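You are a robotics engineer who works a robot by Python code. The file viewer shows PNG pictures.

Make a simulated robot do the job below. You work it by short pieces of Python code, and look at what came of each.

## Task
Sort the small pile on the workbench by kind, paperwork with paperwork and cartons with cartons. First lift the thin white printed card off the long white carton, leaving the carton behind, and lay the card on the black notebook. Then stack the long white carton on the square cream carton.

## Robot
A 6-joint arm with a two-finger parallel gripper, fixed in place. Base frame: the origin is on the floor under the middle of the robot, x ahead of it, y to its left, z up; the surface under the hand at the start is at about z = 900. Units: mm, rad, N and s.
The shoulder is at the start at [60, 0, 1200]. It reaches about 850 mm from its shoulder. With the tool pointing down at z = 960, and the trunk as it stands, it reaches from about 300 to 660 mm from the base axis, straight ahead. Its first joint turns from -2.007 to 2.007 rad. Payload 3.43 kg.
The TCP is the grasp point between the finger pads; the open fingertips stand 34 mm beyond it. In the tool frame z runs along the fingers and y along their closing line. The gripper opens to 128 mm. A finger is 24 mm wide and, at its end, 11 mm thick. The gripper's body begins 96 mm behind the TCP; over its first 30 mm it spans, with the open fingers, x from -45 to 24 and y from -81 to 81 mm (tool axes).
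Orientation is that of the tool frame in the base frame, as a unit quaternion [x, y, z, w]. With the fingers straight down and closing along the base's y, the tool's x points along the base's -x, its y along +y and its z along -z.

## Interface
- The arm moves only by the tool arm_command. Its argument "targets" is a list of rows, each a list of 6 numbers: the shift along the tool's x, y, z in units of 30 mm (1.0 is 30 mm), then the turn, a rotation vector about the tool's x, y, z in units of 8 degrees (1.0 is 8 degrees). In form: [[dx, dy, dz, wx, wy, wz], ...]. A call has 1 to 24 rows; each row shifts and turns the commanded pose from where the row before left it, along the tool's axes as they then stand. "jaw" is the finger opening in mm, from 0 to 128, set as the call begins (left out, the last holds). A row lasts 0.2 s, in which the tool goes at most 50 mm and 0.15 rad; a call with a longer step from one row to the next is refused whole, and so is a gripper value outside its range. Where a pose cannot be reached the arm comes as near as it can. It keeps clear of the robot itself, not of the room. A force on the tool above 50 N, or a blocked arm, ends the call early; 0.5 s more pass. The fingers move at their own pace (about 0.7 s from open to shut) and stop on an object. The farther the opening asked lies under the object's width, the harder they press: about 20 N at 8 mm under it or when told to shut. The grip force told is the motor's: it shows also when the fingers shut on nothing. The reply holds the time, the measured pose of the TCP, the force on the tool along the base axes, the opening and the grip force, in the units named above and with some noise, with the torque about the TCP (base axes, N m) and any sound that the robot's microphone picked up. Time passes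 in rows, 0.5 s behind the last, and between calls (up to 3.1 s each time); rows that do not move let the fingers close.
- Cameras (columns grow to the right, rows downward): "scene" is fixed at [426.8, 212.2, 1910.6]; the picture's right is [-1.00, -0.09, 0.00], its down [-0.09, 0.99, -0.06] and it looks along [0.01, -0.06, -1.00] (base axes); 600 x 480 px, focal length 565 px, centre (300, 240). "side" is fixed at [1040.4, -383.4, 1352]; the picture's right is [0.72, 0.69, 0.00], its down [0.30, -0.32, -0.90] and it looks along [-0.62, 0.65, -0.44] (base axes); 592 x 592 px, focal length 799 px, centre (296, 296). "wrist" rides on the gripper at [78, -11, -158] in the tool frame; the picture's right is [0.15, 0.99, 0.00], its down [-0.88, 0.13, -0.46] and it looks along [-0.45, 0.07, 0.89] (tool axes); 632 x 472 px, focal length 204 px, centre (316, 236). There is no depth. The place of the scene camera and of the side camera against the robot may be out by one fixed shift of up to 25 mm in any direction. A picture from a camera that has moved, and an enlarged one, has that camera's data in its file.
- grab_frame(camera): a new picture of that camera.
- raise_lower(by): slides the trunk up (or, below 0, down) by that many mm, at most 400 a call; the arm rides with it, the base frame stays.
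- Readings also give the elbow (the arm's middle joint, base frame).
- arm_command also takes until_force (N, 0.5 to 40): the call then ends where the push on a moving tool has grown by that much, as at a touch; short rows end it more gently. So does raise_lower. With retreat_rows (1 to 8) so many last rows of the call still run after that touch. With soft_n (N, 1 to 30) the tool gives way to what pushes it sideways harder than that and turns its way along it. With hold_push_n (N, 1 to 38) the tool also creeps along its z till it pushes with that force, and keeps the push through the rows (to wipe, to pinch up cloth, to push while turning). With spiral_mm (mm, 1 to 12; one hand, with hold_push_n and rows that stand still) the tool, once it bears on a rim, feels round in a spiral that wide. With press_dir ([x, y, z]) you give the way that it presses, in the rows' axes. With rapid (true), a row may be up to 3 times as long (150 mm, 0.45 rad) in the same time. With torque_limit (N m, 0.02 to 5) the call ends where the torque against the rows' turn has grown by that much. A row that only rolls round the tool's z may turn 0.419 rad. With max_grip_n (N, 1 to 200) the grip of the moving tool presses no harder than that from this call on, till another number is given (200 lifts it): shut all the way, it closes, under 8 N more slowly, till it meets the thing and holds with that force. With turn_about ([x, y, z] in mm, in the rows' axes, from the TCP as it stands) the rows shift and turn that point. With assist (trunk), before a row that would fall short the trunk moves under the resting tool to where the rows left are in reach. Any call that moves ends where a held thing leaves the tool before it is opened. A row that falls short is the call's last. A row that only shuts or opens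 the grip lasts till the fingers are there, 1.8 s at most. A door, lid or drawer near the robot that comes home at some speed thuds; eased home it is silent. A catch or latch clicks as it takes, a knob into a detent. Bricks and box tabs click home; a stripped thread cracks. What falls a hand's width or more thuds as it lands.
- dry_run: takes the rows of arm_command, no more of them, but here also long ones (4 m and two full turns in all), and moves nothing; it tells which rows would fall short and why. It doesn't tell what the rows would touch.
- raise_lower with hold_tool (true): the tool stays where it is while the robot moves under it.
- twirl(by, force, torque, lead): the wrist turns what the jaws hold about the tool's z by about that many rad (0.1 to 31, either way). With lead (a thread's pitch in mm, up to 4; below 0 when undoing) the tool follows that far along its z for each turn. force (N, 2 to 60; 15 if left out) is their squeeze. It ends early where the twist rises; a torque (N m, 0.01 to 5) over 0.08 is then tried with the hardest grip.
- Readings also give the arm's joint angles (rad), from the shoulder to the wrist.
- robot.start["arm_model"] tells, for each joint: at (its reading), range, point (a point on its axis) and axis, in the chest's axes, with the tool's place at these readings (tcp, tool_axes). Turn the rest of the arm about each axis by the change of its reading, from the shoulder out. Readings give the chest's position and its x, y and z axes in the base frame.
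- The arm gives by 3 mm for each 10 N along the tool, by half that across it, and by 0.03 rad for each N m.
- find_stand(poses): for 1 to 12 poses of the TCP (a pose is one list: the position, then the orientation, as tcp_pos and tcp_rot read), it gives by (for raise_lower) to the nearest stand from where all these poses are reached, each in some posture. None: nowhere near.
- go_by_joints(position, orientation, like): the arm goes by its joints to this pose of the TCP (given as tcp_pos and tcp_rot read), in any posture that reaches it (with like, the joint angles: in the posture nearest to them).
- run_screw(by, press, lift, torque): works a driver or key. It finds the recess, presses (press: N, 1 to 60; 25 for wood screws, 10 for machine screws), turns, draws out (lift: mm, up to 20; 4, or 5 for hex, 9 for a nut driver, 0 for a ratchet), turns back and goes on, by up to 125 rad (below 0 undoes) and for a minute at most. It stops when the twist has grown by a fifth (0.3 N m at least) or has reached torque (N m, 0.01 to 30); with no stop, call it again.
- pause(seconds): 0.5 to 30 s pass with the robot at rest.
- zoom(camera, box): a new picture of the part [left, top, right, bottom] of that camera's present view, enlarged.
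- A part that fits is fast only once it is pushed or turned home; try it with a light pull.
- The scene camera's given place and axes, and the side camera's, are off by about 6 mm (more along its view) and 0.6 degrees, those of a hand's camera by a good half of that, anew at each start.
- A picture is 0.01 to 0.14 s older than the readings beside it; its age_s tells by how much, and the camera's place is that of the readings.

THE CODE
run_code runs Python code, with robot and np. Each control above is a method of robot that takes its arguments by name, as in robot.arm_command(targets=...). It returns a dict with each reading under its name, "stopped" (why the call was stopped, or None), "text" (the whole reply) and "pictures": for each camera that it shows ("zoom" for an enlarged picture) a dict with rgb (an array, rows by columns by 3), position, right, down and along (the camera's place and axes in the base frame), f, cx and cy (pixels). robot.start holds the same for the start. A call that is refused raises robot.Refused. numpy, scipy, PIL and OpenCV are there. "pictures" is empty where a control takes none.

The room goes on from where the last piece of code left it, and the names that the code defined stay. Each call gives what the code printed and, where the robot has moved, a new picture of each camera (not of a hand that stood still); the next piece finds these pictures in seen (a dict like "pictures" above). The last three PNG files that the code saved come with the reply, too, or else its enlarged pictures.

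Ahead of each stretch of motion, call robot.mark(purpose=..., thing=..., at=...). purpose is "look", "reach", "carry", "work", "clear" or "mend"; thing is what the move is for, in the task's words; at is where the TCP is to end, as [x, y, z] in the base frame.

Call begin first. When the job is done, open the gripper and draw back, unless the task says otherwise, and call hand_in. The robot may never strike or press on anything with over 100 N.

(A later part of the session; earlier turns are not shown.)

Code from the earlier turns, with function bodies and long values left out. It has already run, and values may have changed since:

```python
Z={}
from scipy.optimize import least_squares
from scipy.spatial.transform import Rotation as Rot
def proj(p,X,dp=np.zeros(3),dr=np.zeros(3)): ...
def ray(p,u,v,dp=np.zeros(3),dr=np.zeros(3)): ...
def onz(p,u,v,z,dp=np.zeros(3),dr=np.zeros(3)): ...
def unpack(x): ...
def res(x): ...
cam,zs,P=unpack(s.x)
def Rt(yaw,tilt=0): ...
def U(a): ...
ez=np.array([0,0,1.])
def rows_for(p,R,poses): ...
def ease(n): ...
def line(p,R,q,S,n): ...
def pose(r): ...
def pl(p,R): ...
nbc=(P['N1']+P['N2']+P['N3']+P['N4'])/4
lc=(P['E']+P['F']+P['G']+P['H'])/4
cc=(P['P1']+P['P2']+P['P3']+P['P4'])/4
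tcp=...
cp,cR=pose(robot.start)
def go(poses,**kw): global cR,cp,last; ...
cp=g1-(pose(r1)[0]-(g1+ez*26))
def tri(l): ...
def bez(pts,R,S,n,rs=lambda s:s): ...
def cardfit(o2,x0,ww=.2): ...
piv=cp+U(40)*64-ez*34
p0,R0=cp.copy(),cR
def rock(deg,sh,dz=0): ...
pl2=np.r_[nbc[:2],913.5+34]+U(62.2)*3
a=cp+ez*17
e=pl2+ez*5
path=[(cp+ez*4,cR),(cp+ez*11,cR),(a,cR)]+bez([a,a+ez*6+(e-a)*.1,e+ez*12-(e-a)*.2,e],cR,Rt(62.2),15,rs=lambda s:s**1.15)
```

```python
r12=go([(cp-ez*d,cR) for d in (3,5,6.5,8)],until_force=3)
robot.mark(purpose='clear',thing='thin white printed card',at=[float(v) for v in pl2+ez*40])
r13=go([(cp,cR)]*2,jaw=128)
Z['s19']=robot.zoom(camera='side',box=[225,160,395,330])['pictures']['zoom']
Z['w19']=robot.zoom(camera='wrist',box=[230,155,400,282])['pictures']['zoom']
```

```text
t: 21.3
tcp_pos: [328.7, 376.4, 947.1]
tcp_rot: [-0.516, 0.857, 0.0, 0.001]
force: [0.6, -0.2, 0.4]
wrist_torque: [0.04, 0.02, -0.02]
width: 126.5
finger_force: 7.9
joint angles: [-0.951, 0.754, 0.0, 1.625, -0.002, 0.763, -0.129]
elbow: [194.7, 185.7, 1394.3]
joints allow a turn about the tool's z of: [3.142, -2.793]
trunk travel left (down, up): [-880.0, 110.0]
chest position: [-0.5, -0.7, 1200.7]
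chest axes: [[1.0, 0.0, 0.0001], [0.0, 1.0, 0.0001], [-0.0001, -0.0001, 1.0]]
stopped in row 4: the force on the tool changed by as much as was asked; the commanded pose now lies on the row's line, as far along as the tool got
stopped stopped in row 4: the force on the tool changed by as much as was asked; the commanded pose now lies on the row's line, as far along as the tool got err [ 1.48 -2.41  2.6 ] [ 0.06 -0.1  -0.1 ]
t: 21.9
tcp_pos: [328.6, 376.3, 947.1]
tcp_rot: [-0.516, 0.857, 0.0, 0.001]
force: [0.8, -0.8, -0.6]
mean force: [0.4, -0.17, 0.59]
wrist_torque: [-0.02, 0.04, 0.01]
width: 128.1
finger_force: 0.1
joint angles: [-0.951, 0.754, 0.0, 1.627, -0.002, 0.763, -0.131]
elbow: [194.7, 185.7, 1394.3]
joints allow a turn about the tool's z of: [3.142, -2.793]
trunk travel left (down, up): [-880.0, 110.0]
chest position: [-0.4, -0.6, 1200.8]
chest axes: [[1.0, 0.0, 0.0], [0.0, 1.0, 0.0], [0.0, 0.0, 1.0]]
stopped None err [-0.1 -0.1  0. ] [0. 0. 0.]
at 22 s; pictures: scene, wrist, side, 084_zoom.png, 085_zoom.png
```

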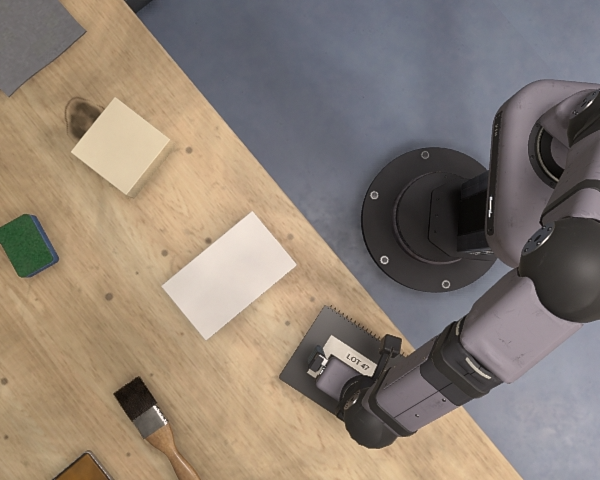

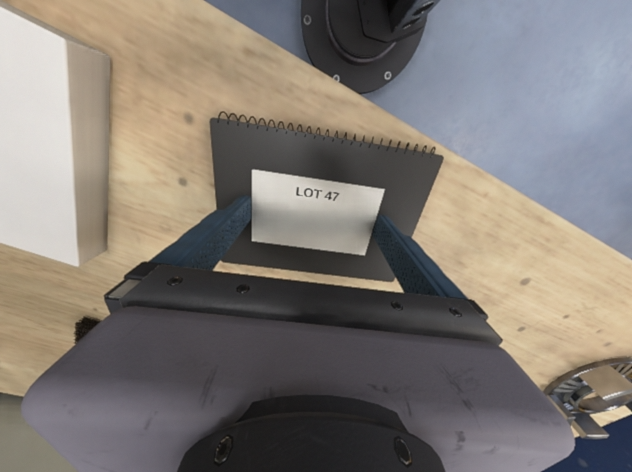

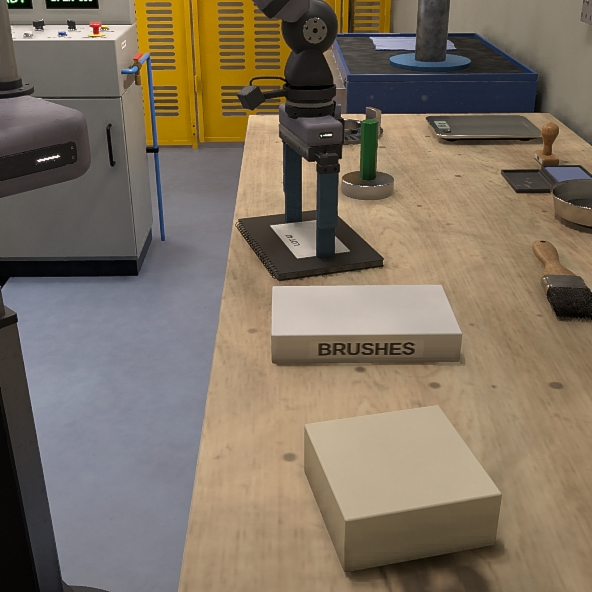

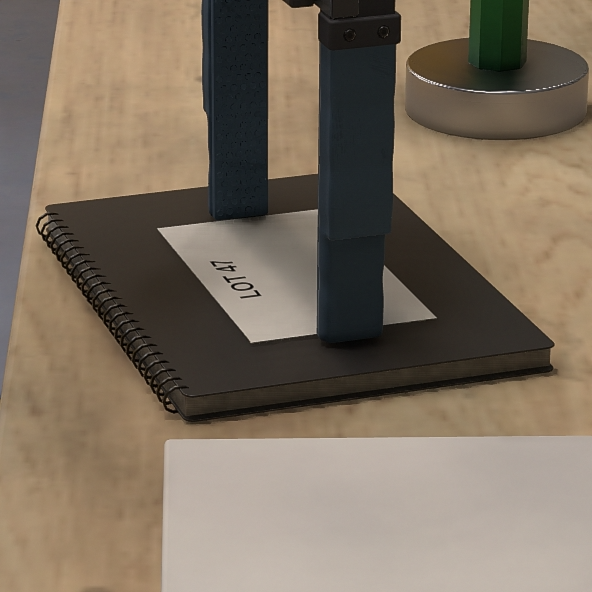

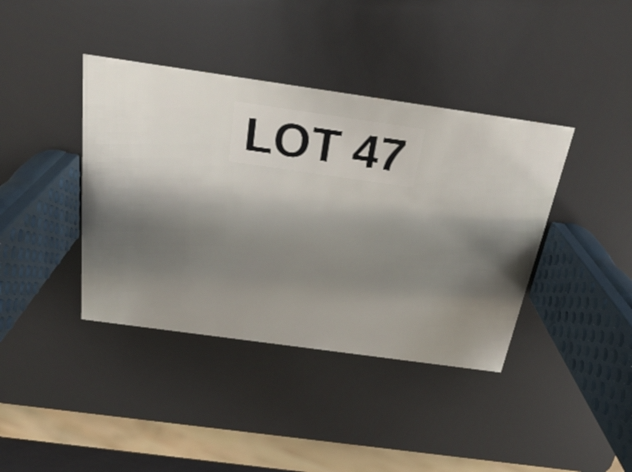

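```python
cp=np.r_[pl2[:2],947.1];cR=Rt(62.2)
tilt=38
g3,Rg=tcp(lc,902.2,45);pl3,Rq=tcp(cc,950.5,-32.4)
print(g3,pl3)
up=[(cp+ez*d,cR) for d in (3,11,26)]
a=up[-1][0];e=g3+ez*42
path=bez([a,a+ez*70,e+ez*50,e],cR,Rg,12)
d=robot.dry_run(targets=rows_for(cp,cR,up+path+[(g3,Rg),(g3+ez*85,Rg),((g3+pl3)/2+ez*60,Rt(6,tilt)),(pl3+ez*35,Rq),(pl3-ez*5,Rq)]));print(d['text'])
def low(p,R):return min((p+R.apply([sx,sy,34]))[2] for sx in(-12,12) for sy in(-75,75))
print([round(low(*x)) for x in path],np.abs(rows_for(cp,cR,up+path)).max(0))
if 'every row is in reach' in d['text']:
    robot.mark(purpose='reach',thing='long white carton',at=[float(v) for v in g3])
    r14=go(up+path)
    Z['w20']=robot.zoom(camera='wrist',box=[180,110,450,312])['pictures']['zoom']
```

```text
[540.67 217.8  941.38] [739.32  34.52 989.68]
every row is in reach
[948, 961, 972, 979, 984, 985, 984, 981, 976, 968, 958, 949] [0.18 1.18 0.5  0.08 0.56 0.24]
t: 25.3
tcp_pos: [541.3, 217.4, 981.8]
tcp_rot: [-0.362, 0.874, 0.124, 0.299]
force: [0.2, -0.8, 0.1]
wrist_torque: [0.05, -0.01, -0.01]
width: 128.1
finger_force: 0.0
joint angles: [-0.284, 0.62, 0.0, 1.976, 1.733, 0.3, -2.15]
elbow: [252.7, 55.6, 1422.0]
joints allow a turn about the tool's z of: [5.236, -0.873]
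trunk travel left (down, up): [-880.0, 110.0]
chest position: [-0.2, -0.6, 1200.8]
chest axes: [[1.0, 0.0, -0.0001], [0.0, 1.0, 0.0], [0.0001, 0.0, 1.0]]
stopped None err [ 0.63 -0.4  -1.58] [-0.15  0.17  0.  ]
at 25 s; pictures: scene, wrist, side, 089_zoom.png
```

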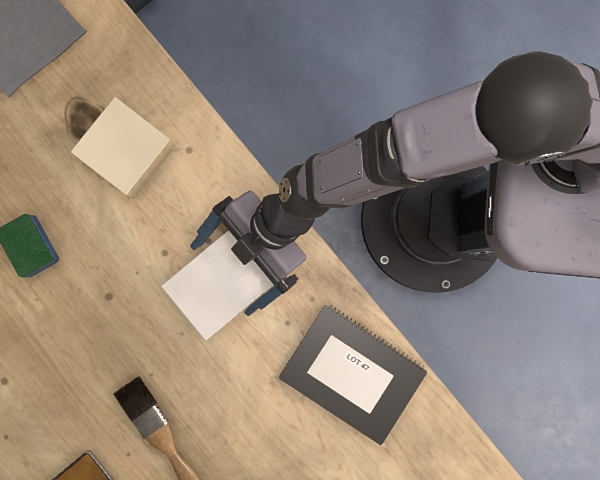

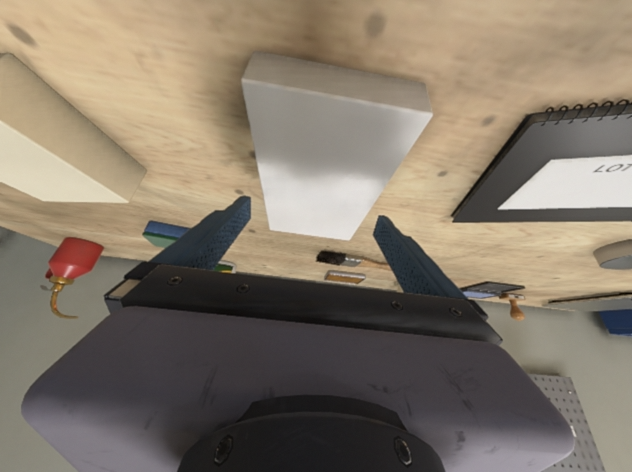

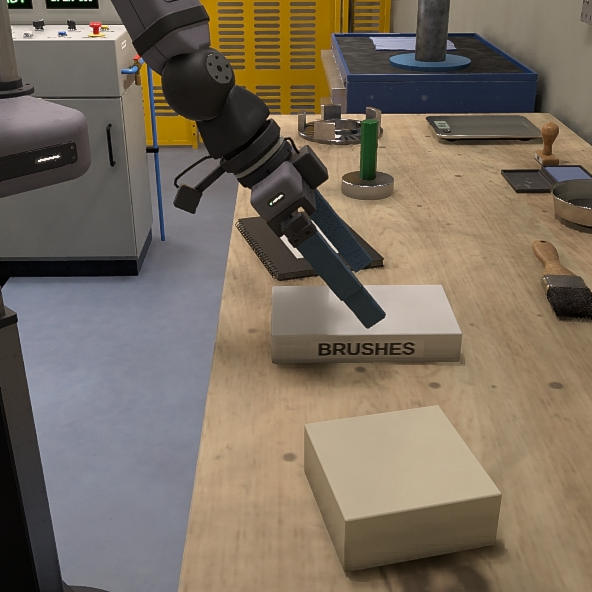

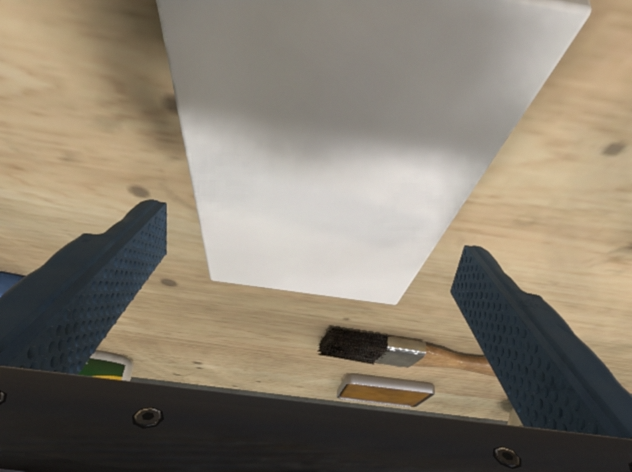

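```python
p,R=pose(r14);w=seen['wrist']
for n,uv in (('E',(242,78)),('F',(433,114))):
    X=onz(w,*uv,935.6);print(n,X,P[n],(X-p)@U(135),(X-p)@U(45))
for n,uv in (('G',(211,280)),('H',(397,304))):
    X=onz(Z['w20'],*uv,935.6);print(n,X,P[n],(X-p)@U(135),(X-p)@U(45))
am=robot.start['arm_model']
def fk(q):
    Rm=np.eye(3);t=np.zeros(3)
    for i in range(7):
        Ri=Rot.from_rotvec(np.array(am['axis'][i])*(q[i]-am['at'][i])).as_matrix();pt=np.array(am['point'][i])
        t=t+Rm@(pt-Ri@pt);Rm=Rm@Ri
    return Rm@np.array(am['tcp'])+t+[0,0,1200.7],Rot.from_matrix(Rm@np.array(am['tool_axes']).T)
def ik(p,R,q0):
    idx=[0,1,3,4,5,6]
    def f(x):
        q=np.zeros(7);q[idx]=x;a,B=fk(q);return np.r_[a-p,300*(B*R.inv()).as_rotvec()]
    s=least_squares(f,np.array(q0)[idx]);q=np.zeros(7);q[idx]=s.x;return q,s.cost
q=np.array(r14['joint angles']);print(fk(q)[0],p)
for x in line(cp,cR,g3,Rg,4):
    q,c=ik(*x,q);print(x[0],q,round(c,2))
qg=q
a=g3+ez*40;e=pl3+ez*14
path=line(g3,Rg,a,Rg,4)+bez([a,a+ez*50+[60,0,0],e+ez*45+[-20,110,0],e+ez*35,e],Rg,Rq,18)
def corners(p,R):
    return np.array([p+(R*Rg.inv()).apply(np.r_[P[n][:2],902.2]-g3) for n in 'EFHG'])
for x in path:
    q,c=ik(*x,q);print(x[0],q,round(c,2),corners(*x)[:,2].min().round())
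```

```text
E [519.42 116.02 935.6 ] [521.56 115.16 935.57] -56.2115475431073 -87.15847408467938
F [440.11 196.66 935.6 ] [438.25 198.58 935.57] 56.888505926653984 -86.21433887077026
G [655.53 250.69 935.6 ] [661.37 255.1  935.57] -57.23868946618043 104.31218963965985
H [574.21 330.58 935.6 ] [577.48 338.36 935.57] 56.761463753479376 103.30296087420604
[541.21 216.77 982.43] [541.3 217.4 981.8]
[540.67 217.8  976.14] [-0.28  0.64  0.    1.98  1.81  0.31 -2.23] 0.0
[540.67 217.8  962.38] [-0.28  0.68  0.    1.97  1.91  0.32 -2.33] 0.0
[540.67 217.8  948.62] [-0.28  0.71  0.    1.97  1.99  0.33 -2.42] 0.0
[540.67 217.8  941.38] [-0.28  0.73  0.    1.96  2.04  0.34 -2.47] 0.0
[540.67 217.8  948.27] [-0.28  0.72  0.    1.97  2.    0.33 -2.43] 0.0 909.0
[540.67 217.8  961.38] [-0.28  0.68  0.    1.97  1.91  0.32 -2.34] 0.0 922.0
[540.67 217.8  974.49] [-0.28  0.64  0.    1.98  1.82  0.31 -2.24] 0.0 935.0
[540.67 217.8  981.38] [-0.28  0.62  0.    1.98  1.77  0.31 -2.19] 0.0 942.0
[545.38 217.64 985.13] [-0.29  0.62  0.    1.97  1.76  0.29 -2.15] 0.0 946.0
[553.06 216.79 990.61] [-0.3   0.61  0.    1.95  1.74  0.26 -2.08] 0.0 951.0
[563.73 214.6  997.26] [-0.3   0.61  0.    1.93  1.69  0.22 -1.98] 0.0 958.0
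[ 577.18  210.48 1004.45] [-0.31  0.61  0.    1.89  1.58  0.17 -1.81] 0.0 965.0
[ 592.94  204.02 1011.61] [-0.31  0.62  0.    1.84  1.35  0.12 -1.5 ] 0.0 972.0
[ 610.38  195.   1018.28] [-0.31  0.63  0.    1.79  0.81  0.09 -0.89] 0.0 979.0
[ 628.74  183.43 1024.13] [-0.31  0.65  0.    1.72  0.07  0.1  -0.08] 0.0 985.0
[ 647.28  169.49 1028.91] [-0.3   0.68  0.    1.65 -0.34  0.16  0.41] 0.0 990.0
[ 665.27  153.55 1032.44] [-0.29  0.71  0.    1.58 -0.52  0.23  0.65] 0.0 993.0
[ 682.05  136.12 1034.61] [-0.28  0.75  0.    1.49 -0.6   0.3   0.8 ] 0.0 995.0
[ 697.08  117.83 1035.34] [-0.27  0.79  0.    1.41 -0.64  0.38  0.91] 0.0 996.0
[ 709.97   99.43 1034.61] [-0.26  0.84  0.    1.32 -0.67  0.45  0.98] 0.0 995.0
[ 720.48   81.69 1032.4 ] [-0.24  0.89  0.    1.24 -0.68  0.52  1.05] 0.0 993.0
[ 728.54   65.48 1028.71] [-0.23  0.93  0.    1.17 -0.69  0.58  1.1 ] 0.0 990.0
[ 734.19   51.68 1023.53] [-0.22  0.98  0.    1.1  -0.7   0.63  1.14] 0.0 984.0
[ 737.6    41.36 1016.92] [-0.21  1.01  0.    1.05 -0.7   0.67  1.18] 0.0 978.0
[ 739.07   35.74 1009.53] [-0.21  1.05  0.    1.01 -0.71  0.69  1.22] 0.0 970.0
[ 739.32   34.52 1003.68] [-0.21  1.07  0.    0.99 -0.72  0.71  1.25] 0.0 964.0
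at 25 s; pictures: none, as the robot has not moved
```

```python
r15=go(line(cp,cR,g3+ez*.5,Rg,5))
if not r15['stopped'] and np.linalg.norm(r15['force'])<4:
    r16=go([(cp,cR)]*3,jaw=108)
Z['s21']=robot.zoom(camera='side',box=[260,200,480,420])['pictures']['zoom']
```

```text
t: 26.6
tcp_pos: [541.7, 217.4, 942.2]
tcp_rot: [-0.362, 0.874, 0.123, 0.3]
force: [-0.2, 1.0, -0.6]
wrist_torque: [0.0, -0.01, 0.02]
width: 128.1
finger_force: 0.1
joint angles: [-0.283, 0.731, 0.0, 1.957, 2.012, 0.33, -2.443]
elbow: [275.7, 62.9, 1396.4]
joints allow a turn about the tool's z of: [5.411, -0.524]
trunk travel left (down, up): [-880.0, 110.0]
chest position: [-0.4, -0.6, 1200.8]
chest axes: [[1.0, 0.0, 0.0], [0.0, 1.0, 0.0], [0.0, 0.0, 1.0]]
stopped None err [ 1.03 -0.4   0.32] [-0.2   0.03 -0.05]
t: 27.6
tcp_pos: [541.6, 217.2, 942.2]
tcp_rot: [-0.363, 0.874, 0.122, 0.299]
force: [-0.3, -0.7, -0.1]
mean force: [-0.23, -0.17, 0.41]
wrist_torque: [0.1, 0.0, -0.02]
width: 118.0
finger_force: 19.9
joint angles: [-0.283, 0.731, 0.0, 1.958, 2.016, 0.332, -2.45]
elbow: [274.5, 62.5, 1397.1]
joints allow a turn about the tool's z of: [5.411, -0.524]
trunk travel left (down, up): [-880.0, 110.0]
chest position: [-0.4, -0.6, 1200.8]
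chest axes: [[1.0, 0.0, 0.0], [0.0, 1.0, 0.0], [0.0, 0.0, 1.0]]
stopped None err [ 0.93 -0.6   0.32] [-0.38  0.07  0.03]
at 28 s; pictures: scene, wrist, side, 093_zoom.png
```

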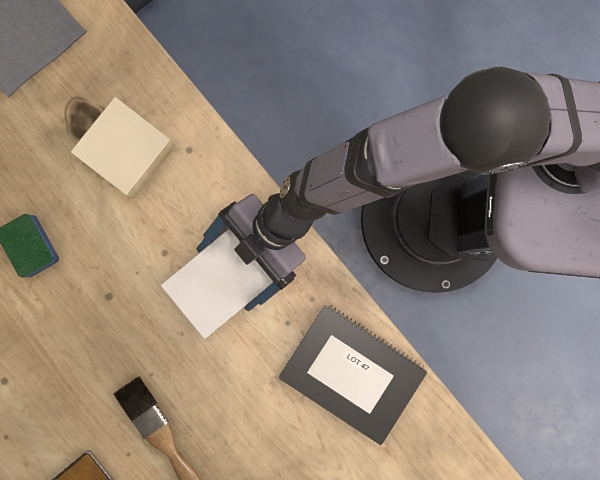

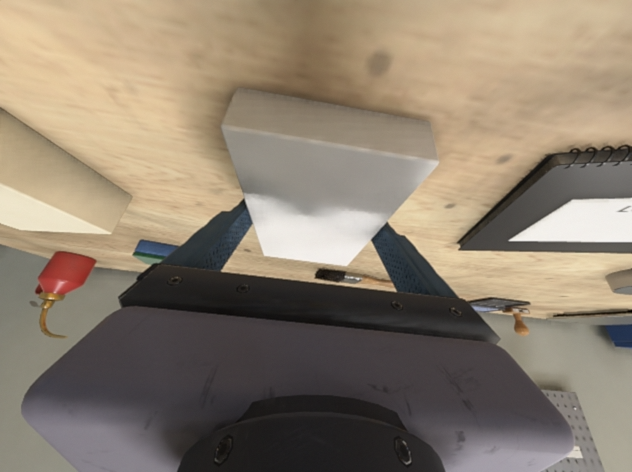

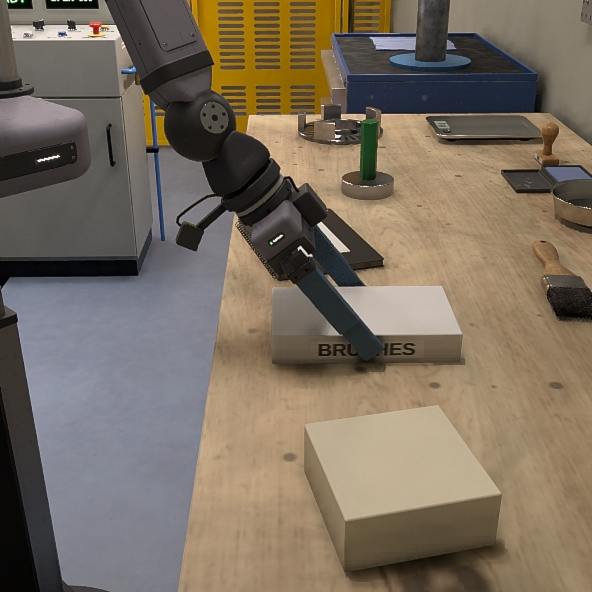

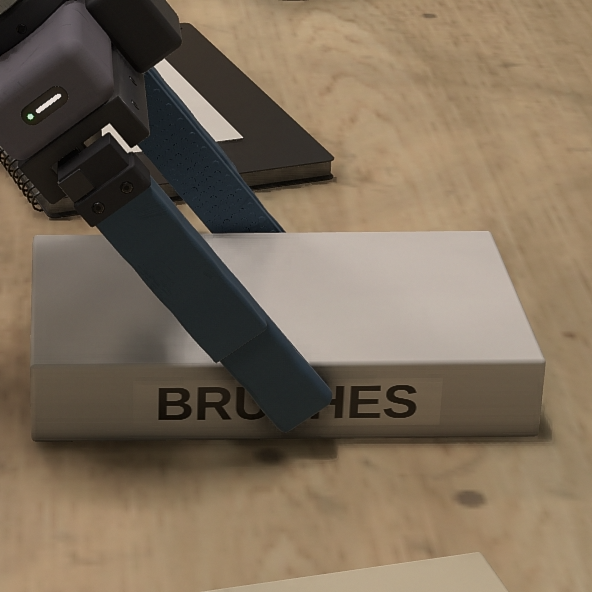

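```python
qg=np.array(r16['joint angles'])
e=pl3+ez*14
pts=[cp,cp+ez*90,np.array([700,290,1045.]),np.array([775,140,1045.]),e+ez*45,e]
from math import comb
def cpose(t):
    m=len(pts)-1;X=sum(comb(m,i)*t**i*(1-t)**(m-i)*pts[i] for i in range(m+1))
    s=np.clip((t-.22)/.74,0,1);s=.5-.5*np.cos(np.pi*s)
    return X,Rt(45+(-32.4-45)*s,tilt)
tt=np.linspace(0,1,101);q=qg;qs=[];ps=[cpose(t) for t in tt]
for x in ps:
    q,c=ik(*x,q);qs.append(q)
qs=np.array(qs)
cost=[np.linalg.norm([np.linalg.norm(ps[i+1][0]-ps[i][0])/34,(ps[i][1].inv()*ps[i+1][1]).magnitude()/.15,np.abs(qs[i+1]-qs[i]).max()/.28],4) for i in range(100)]
L=np.r_[0,np.cumsum(cost)];print(L[-1])
v=np.r_[.25,.5,.75,np.ones(17),.85,.65,.45,.25];path=[cpose(np.interp(s,L/L[-1],tt)) for s in np.cumsum(v)/v.sum()]
q=qg
for x in path:
    q,c=ik(*x,q);C=corners(*x);print(x[0],q,round(c,2),C[:,2].min().round(),C[:,0].max().round())
print(np.abs(rows_for(cp,cR,path)).max(0),max(np.linalg.norm(r[3:]) for r in rows_for(cp,cR,path)))
print(robot.dry_run(targets=rows_for(cp,cR,path))['text'])
print('oil can',onz(seen['wrist'],75,256,902))
```

```text
16.927574667499172
[541.   217.95 948.27] [-0.28  0.72  0.    1.96  1.99  0.33 -2.42] 0.0 909.0 662.0
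[543.41 218.91 959.82] [-0.28  0.69  0.    1.96  1.91  0.32 -2.33] 0.0 921.0 664.0
[550.06 221.15 973.91] [-0.29  0.66  0.    1.93  1.76  0.31 -2.17] 0.0 935.0 671.0
[562.38 224.27 988.56] [-0.28  0.65  0.    1.88  1.55  0.3  -1.96] 0.0 949.0 683.0
[ 578.03  226.71 1000.68] [-0.28  0.66  0.    1.81  1.35  0.31 -1.75] 0.0 962.0 699.0
[ 597.57  227.55 1011.45] [-0.27  0.68  0.    1.72  1.15  0.34 -1.55] 0.0 972.0 718.0
[ 619.92  225.51 1020.56] [-0.26  0.71  0.    1.62  0.99  0.36 -1.36] 0.0 981.0 741.0
[ 641.8   220.11 1027.39] [-0.25  0.74  0.    1.54  0.85  0.37 -1.18] 0.0 988.0 765.0
[ 660.71  212.26 1032.09] [-0.25  0.77  0.    1.47  0.71  0.36 -0.98] 0.0 993.0 786.0
[ 675.99  203.29 1035.2 ] [-0.25  0.79  0.    1.42  0.57  0.34 -0.78] 0.0 996.0 802.0
[ 688.23  193.96 1037.27] [-0.25  0.8   0.    1.38  0.42  0.33 -0.57] 0.0 998.0 815.0
[ 698.26  184.53 1038.68] [-0.25  0.82  0.    1.35  0.26  0.32 -0.36] 0.0 1000.0 824.0
[ 706.81  174.84 1039.65] [-0.25  0.83  0.    1.32  0.1   0.33 -0.14] 0.0 1000.0 831.0
[ 714.41  164.57 1040.29] [-0.25  0.85  0.    1.29 -0.05  0.34  0.07] 0.0 1001.0 836.0
[ 721.38  153.25 1040.63] [-0.25  0.86  0.    1.26 -0.2   0.37  0.28] 0.0 1001.0 840.0
[ 727.82  140.45 1040.63] [-0.26  0.88  0.    1.22 -0.34  0.41  0.48] 0.0 1001.0 842.0
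[ 733.54  125.98 1040.16] [-0.26  0.91  0.    1.18 -0.45  0.46  0.66] 0.0 1001.0 848.0
[ 738.24  109.91 1039.07] [-0.25  0.93  0.    1.13 -0.53  0.52  0.82] 0.0 1000.0 858.0
[ 741.56   92.45 1037.09] [-0.25  0.97  0.    1.07 -0.6   0.59  0.95] 0.0 998.0 865.0
[ 743.2    73.66 1033.64] [-0.24  1.    0.    1.02 -0.64  0.66  1.06] 0.0 994.0 869.0
[ 742.9    56.4  1028.34] [-0.23  1.03  0.    0.98 -0.67  0.72  1.14] 0.0 989.0 869.0
[ 741.22   42.64 1020.42] [-0.22  1.05  0.    0.97 -0.69  0.74  1.2 ] 0.0 981.0 867.0
[ 739.65   35.62 1010.5 ] [-0.21  1.06  0.    0.98 -0.71  0.72  1.23] 0.0 971.0 865.0
[ 739.32   34.52 1003.68] [-0.21  1.07  0.    0.99 -0.72  0.71  1.25] 0.0 964.0 865.0
[0.6  0.63 0.31 0.5  0.   0.64] 0.8087154953786471
every row is in reach
oil can [1228.85   93.63  902.  ]
at 28 s; pictures: scene, wrist, side
```

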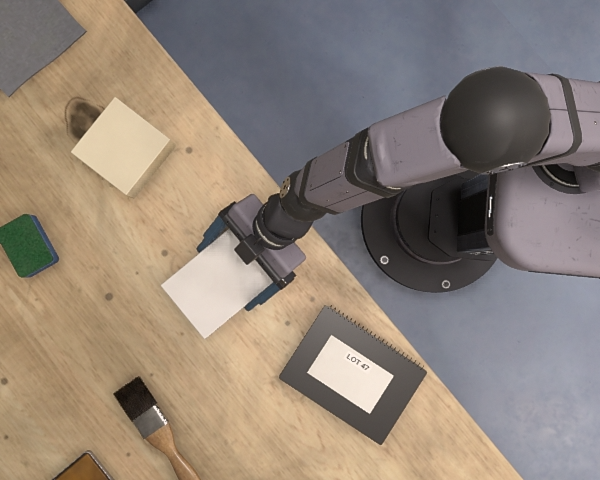

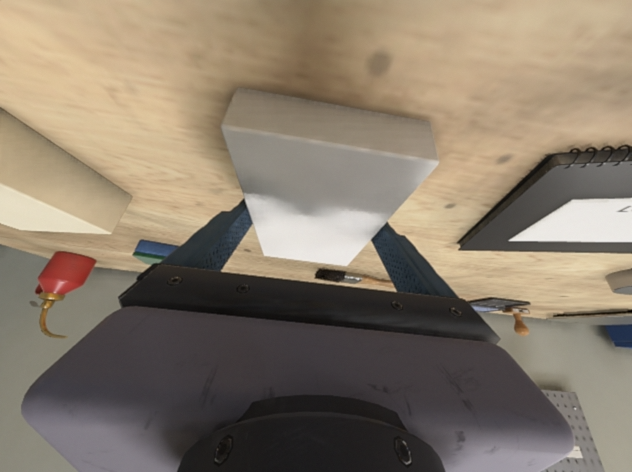

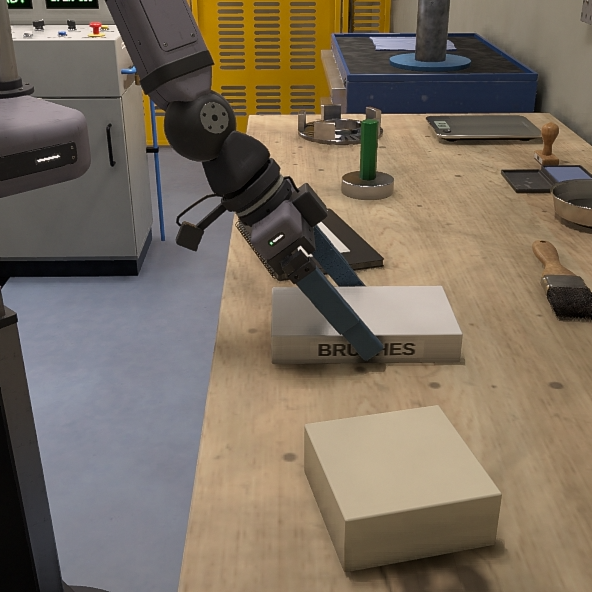

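```python
robot.mark(purpose='carry',thing='long white carton',at=[float(v) for v in pl3])
r17=go(path[:2])
```

```text
t: 28.5
tcp_pos: [544.8, 217.1, 958.6]
tcp_rot: [-0.363, 0.874, 0.122, 0.299]
force: [-0.6, 0.2, -2.4]
wrist_torque: [-0.03, 0.0, 0.01]
width: 118.0
finger_force: 19.7
joint angles: [-0.283, 0.689, 0.0, 1.955, 1.883, 0.312, -2.309]
elbow: [267.3, 59.1, 1409.2]
joints allow a turn about the tool's z of: [5.236, -0.698]
trunk travel left (down, up): [-880.0, 110.0]
chest position: [-0.1, -0.5, 1200.7]
chest axes: [[1.0, 0.0, -0.0003], [0.0, 1.0, -0.0001], [0.0003, 0.0001, 1.0]]
stopped None err [ 1.39 -1.81 -1.22] [-0.38  0.07  0.03]
at 28 s; pictures: scene, wrist, side
```

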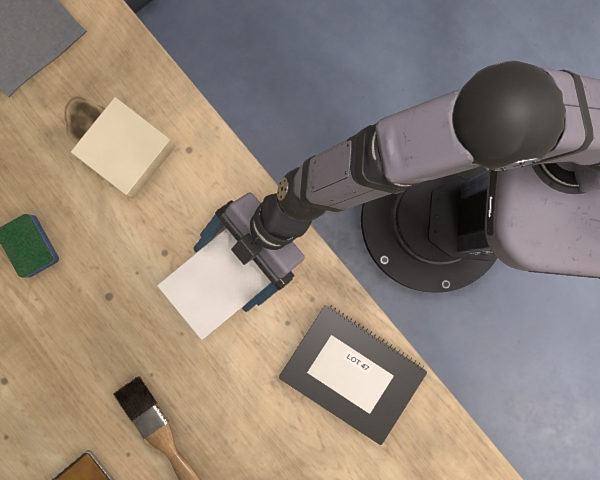

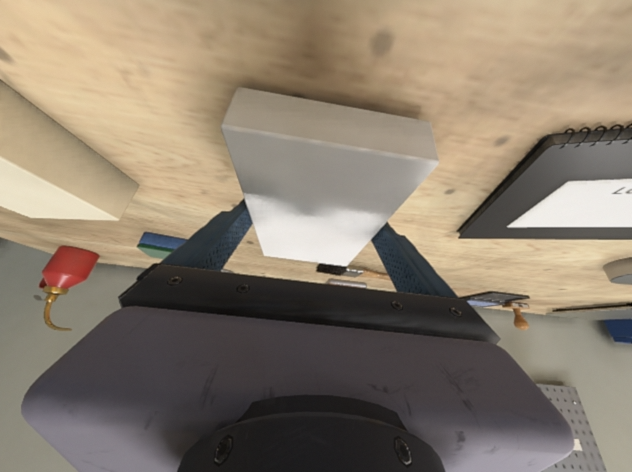

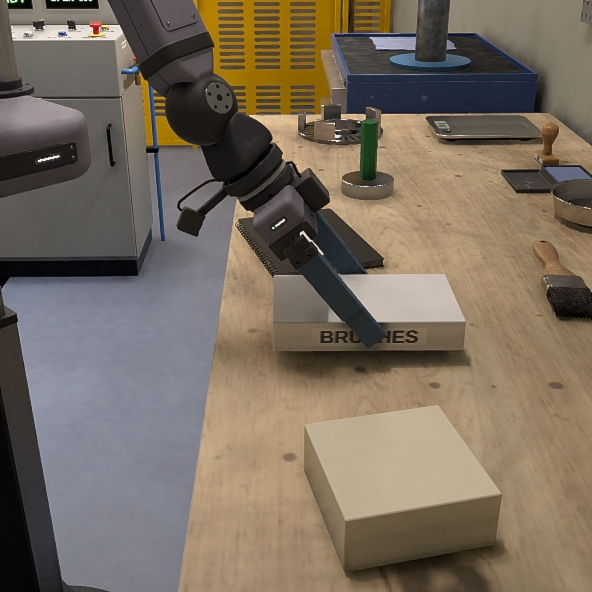

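```python
r18=go([(cp+(path[2][0]-cp)*.4,cR)]+path[2:])
Z['s22']=robot.zoom(camera='side',box=[270,320,542,592])['pictures']['zoom']
Z['c22']=robot.zoom(camera='scene',box=[25,65,225,225])['pictures']['zoom']
```

```text
t: 33.7
tcp_pos: [739.3, 35.8, 1002.7]
tcp_rot: [0.262, 0.908, -0.091, 0.313]
force: [-0.6, -1.2, -2.1]
wrist_torque: [0.01, 0.01, 0.02]
width: 118.0
finger_force: 19.6
joint angles: [-0.211, 1.07, 0.0, 0.993, -0.73, 0.707, 1.253]
elbow: [333.6, 54.4, 1310.0]
joints allow a turn about the tool's z of: [1.745, -4.189]
trunk travel left (down, up): [-880.0, 110.0]
chest position: [-0.1, -0.6, 1200.8]
chest axes: [[1.0, 0.0, -0.0003], [0.0, 1.0, 0.0], [0.0003, 0.0, 1.0]]
stopped None err [-0.02  1.28 -0.98] [-0.09 -0.01  0.18]
at 34 s; pictures: scene, wrist, side, 100_zoom.png, 101_zoom.png
```

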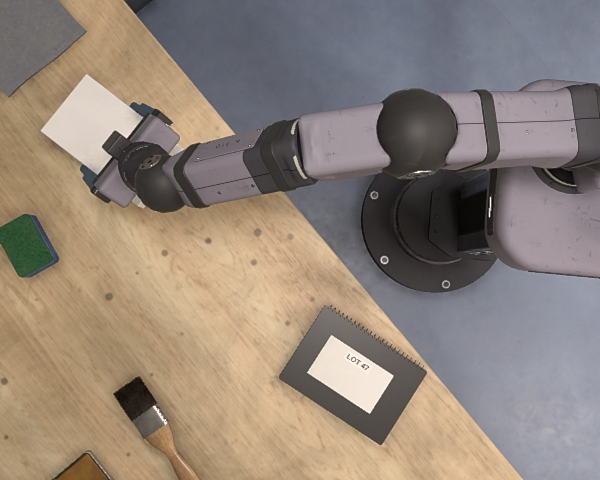

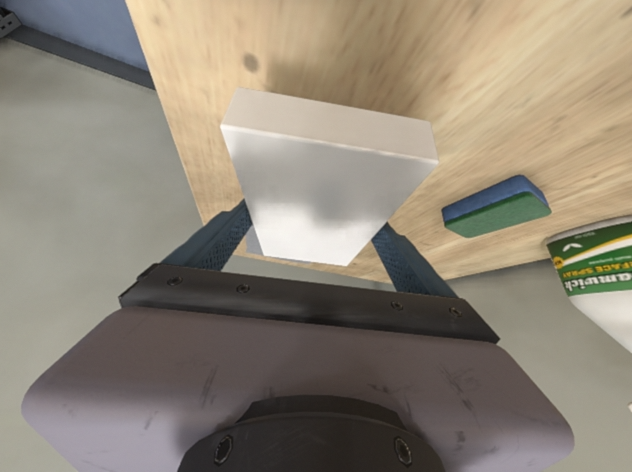

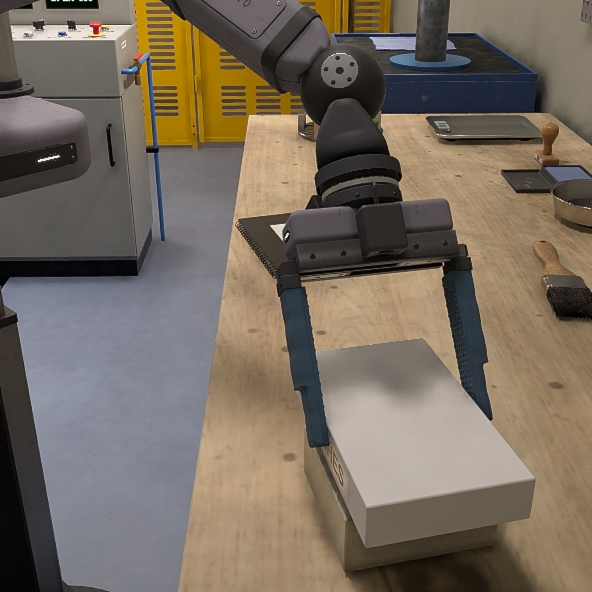

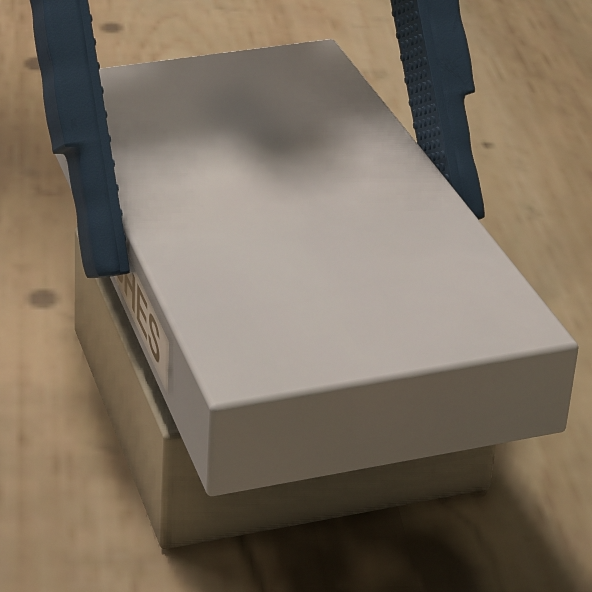

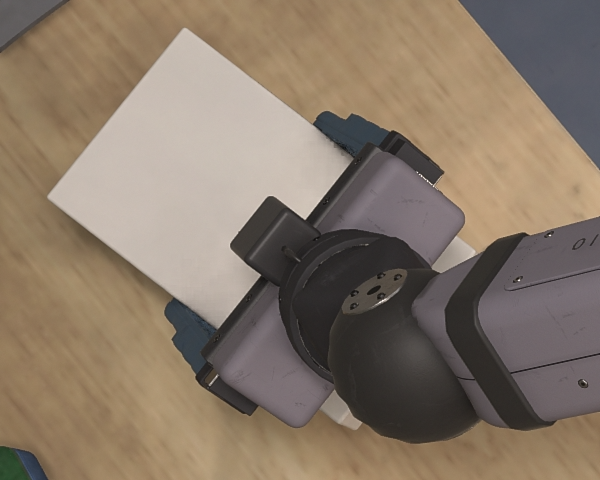

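```python
G=tri([ray(Z['s22'],211,407,*cam['s']),ray(Z['c22'],184,27,*cam['c'])])
H=tri([ray(Z['s22'],579,345,*cam['s']),ray(Z['c22'],47,197,*cam['c'])])
F=onz(Z['s22'],334,39,(G[2]+H[2])/2,*cam['s'])
for X in (G,H,F):print(X,(X-cc)@U(-32.4),(X-cc)@U(57.6))
```

```text
[801.88 -74.18 995.67] 98.33982593364884 -58.2567143474931
[864.06  24.01 995.76] 98.22798385673985 57.963255958816404
[698.78 127.8  995.72] -96.93504332043466 57.02751272083621
at 34 s; pictures: none, as the robot has not moved
```

```python
pc=cp.copy()
r19=go([(cp-ez*d,cR) for d in (5,9,11.5,13.5,15,16.5,18)],until_force=4)
Z['s23']=robot.zoom(camera='side',box=[270,320,542,592])['pictures']['zoom']
```

```text
t: 35.2
tcp_pos: [741.9, 34.2, 993.3]
tcp_rot: [0.263, 0.908, -0.092, 0.312]
force: [-0.4, 0.6, -1.6]
wrist_torque: [-0.05, 0.14, 0.03]
width: 118.0
finger_force: 19.4
joint angles: [-0.211, 1.098, 0.0, 0.97, -0.731, 0.705, 1.255]
elbow: [330.8, 59.8, 1304.3]
joints allow a turn about the tool's z of: [1.745, -4.189]
trunk travel left (down, up): [-880.0, 110.0]
chest position: [-0.2, -0.6, 1200.7]
chest axes: [[1.0, 0.0, -0.0002], [0.0, 1.0, 0.0], [0.0002, 0.0, 1.0]]
stopped in row 5: the force on the tool changed by as much as was asked; the commanded pose now lies on the row's line, as far along as the tool got
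stopped stopped in row 5: the force on the tool changed by as much as was asked; the commanded pose now lies on the row's line, as far along as the tool got err [ 2.58 -0.32  7.62] [-0.13  0.11  0.03]
at 35 s; pictures: scene, wrist, side, 104_zoom.png
```

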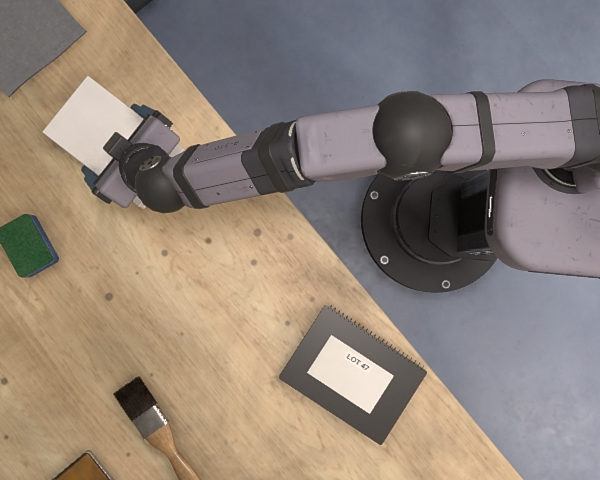

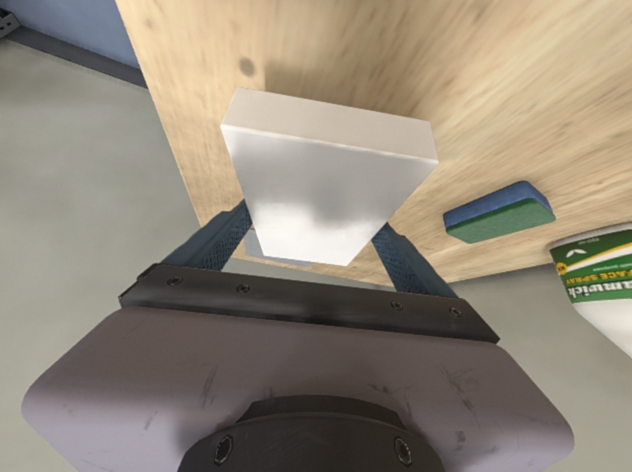

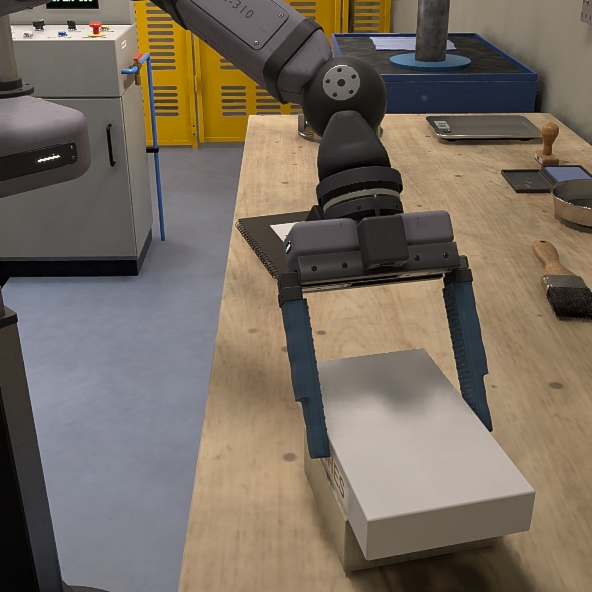

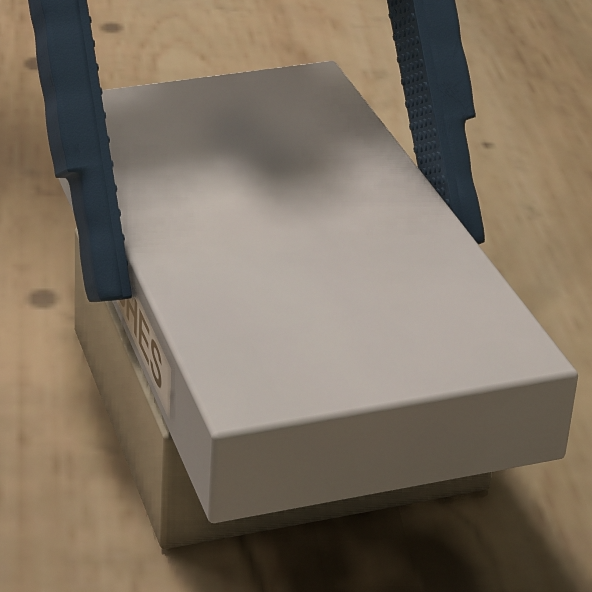

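```python
cR=Rq
r20=go([(cp-ez*1.5,cR),(cp-ez*2.7,cR)])
if r20['force'][2]>-0.9 or r20['tcp_pos'][2]<991.2:
    out=cp+ez*115-U(-32.4)*75
    robot.mark(purpose='clear',thing='long white carton',at=[float(v) for v in out])
    r21=go([(cp,cR)]*2,jaw=128)
Z['s24']=robot.zoom(camera='side',box=[270,320,542,592])['pictures']['zoom']
Z['w24']=robot.zoom(camera='wrist',box=[180,80,450,282])['pictures']['zoom']
```

```text
t: 35.7
tcp_pos: [741.8, 34.4, 993.0]
tcp_rot: [0.262, 0.908, -0.092, 0.313]
force: [1.6, -1.2, 4.2]
wrist_torque: [-0.01, 0.31, 0.0]
width: 118.0
finger_force: 19.6
joint angles: [-0.211, 1.101, 0.0, 0.967, -0.73, 0.707, 1.251]
elbow: [330.8, 59.8, 1304.3]
joints allow a turn about the tool's z of: [1.745, -4.189]
trunk travel left (down, up): [-880.0, 110.0]
chest position: [-0.6, -0.9, 1200.9]
chest axes: [[1.0, 0.0, 0.0002], [0.0, 1.0, 0.0003], [-0.0002, -0.0003, 1.0]]
stopped None err [-0.1  0.2  2.4] [-0.2   0.02  0.15]
t: 37.4
tcp_pos: [741.7, 34.5, 993.3]
tcp_rot: [0.262, 0.909, -0.092, 0.312]
force: [0.0, 0.2, 0.5]
mean force: [-0.05, 0.33, -0.36]
wrist_torque: [-0.01, -0.03, 0.02]
width: 127.8
finger_force: 0.2
joint angles: [-0.211, 1.1, 0.0, 0.969, -0.726, 0.707, 1.25]
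elbow: [330.8, 59.8, 1304.3]
joints allow a turn about the tool's z of: [1.745, -4.189]
trunk travel left (down, up): [-880.0, 110.0]
chest position: [-0.4, -0.6, 1200.8]
chest axes: [[1.0, 0.0, 0.0], [0.0, 1.0, 0.0], [0.0, 0.0, 1.0]]
stopped None err [-0.2  0.3  2.7] [-0.16  0.16  0.17]
at 37 s; pictures: scene, wrist, side, 108_zoom.png, 109_zoom.png
```

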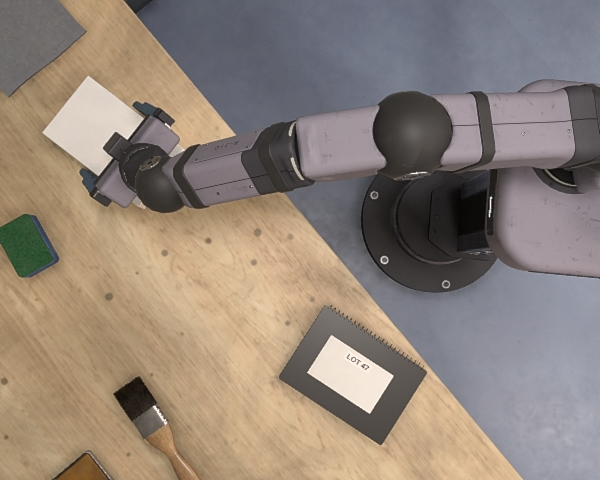

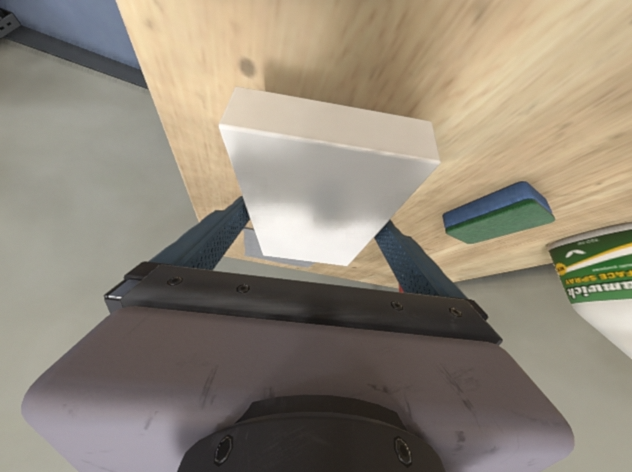

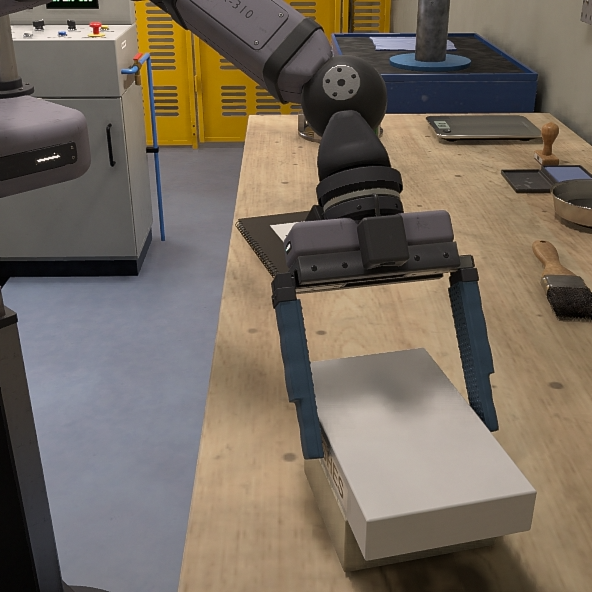

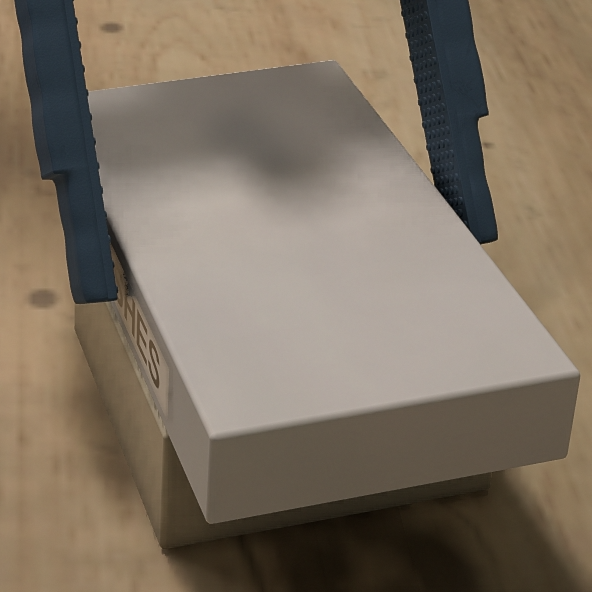

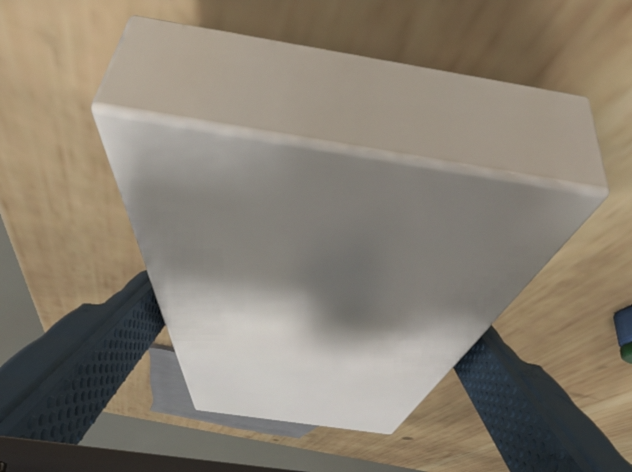

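```python
out=cp+ez*135-U(-32.4)*90
path=bez([cp,cp+ez*60-U(-32.4)*20,out],cR,cR,8)
d=robot.dry_run(targets=rows_for(cp,cR,path));print(d['text'])
robot.mark(purpose='clear',thing='long white carton',at=[float(v) for v in out])
r22=go(path)
robot.zoom(camera='side',box=[270,320,542,592]);robot.zoom(camera='scene',box=[255,295,455,455])
```

```text
every row is in reach
t: 39.4
tcp_pos: [666.4, 83.0, 1125.0]
tcp_rot: [0.261, 0.909, -0.092, 0.312]
force: [0.7, -1.3, 0.3]
wrist_torque: [0.03, -0.01, 0.01]
width: 127.8
finger_force: 0.1
joint angles: [-0.333, 0.668, 0.0, 1.311, -0.7, 0.845, 1.286]
elbow: [262.6, 68.3, 1411.6]
joints allow a turn about the tool's z of: [1.571, -4.189]
trunk travel left (down, up): [-880.0, 110.0]
chest position: [-0.3, -0.6, 1200.8]
chest axes: [[1.0, 0.0, -0.0001], [0.0, 1.0, 0.0], [0.0001, 0.0, 1.0]]
stopped None err [ 0.49  0.58 -0.6 ] [-0.19  0.17  0.27]
at 39 s; pictures: scene, wrist, side, 113_zoom.png, 114_zoom.png
```

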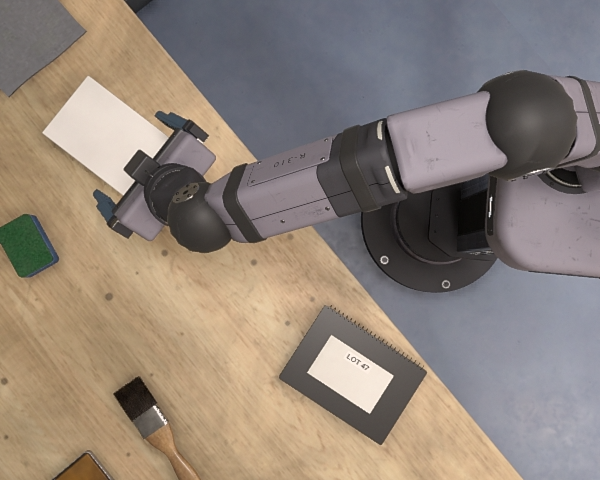

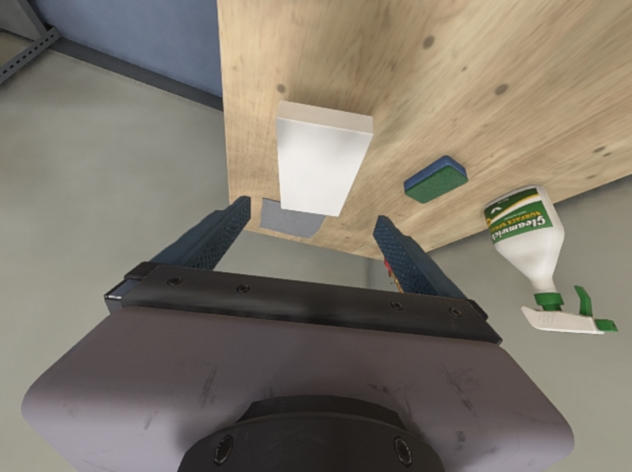

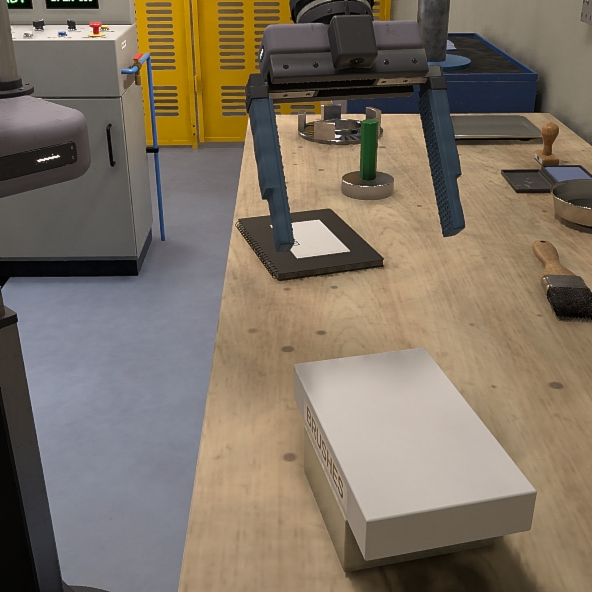

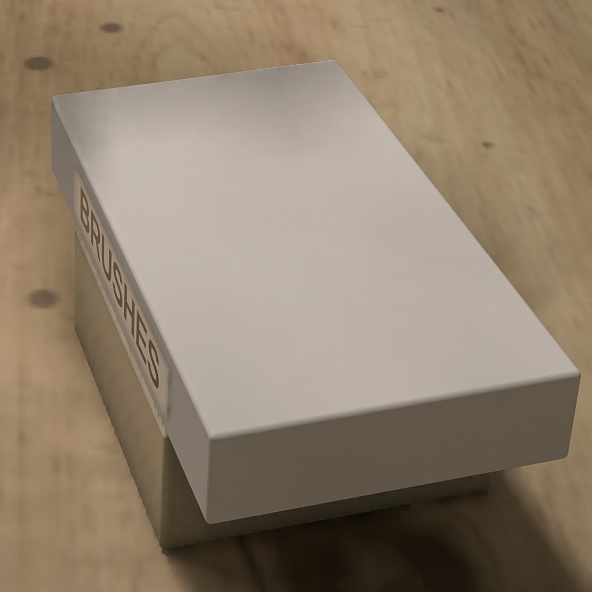

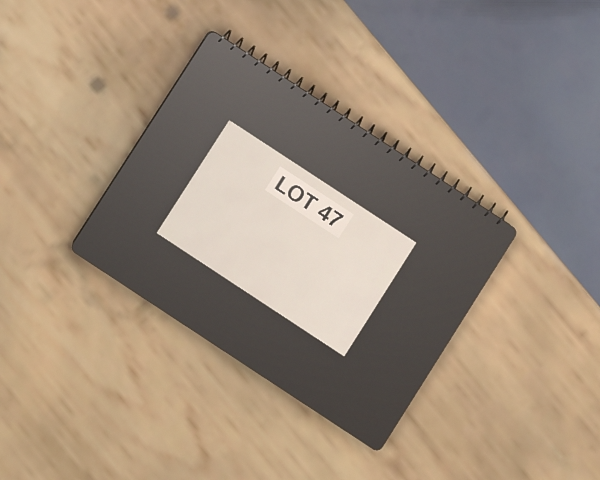

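Request:
hand_in()

```text
Handed in.
```

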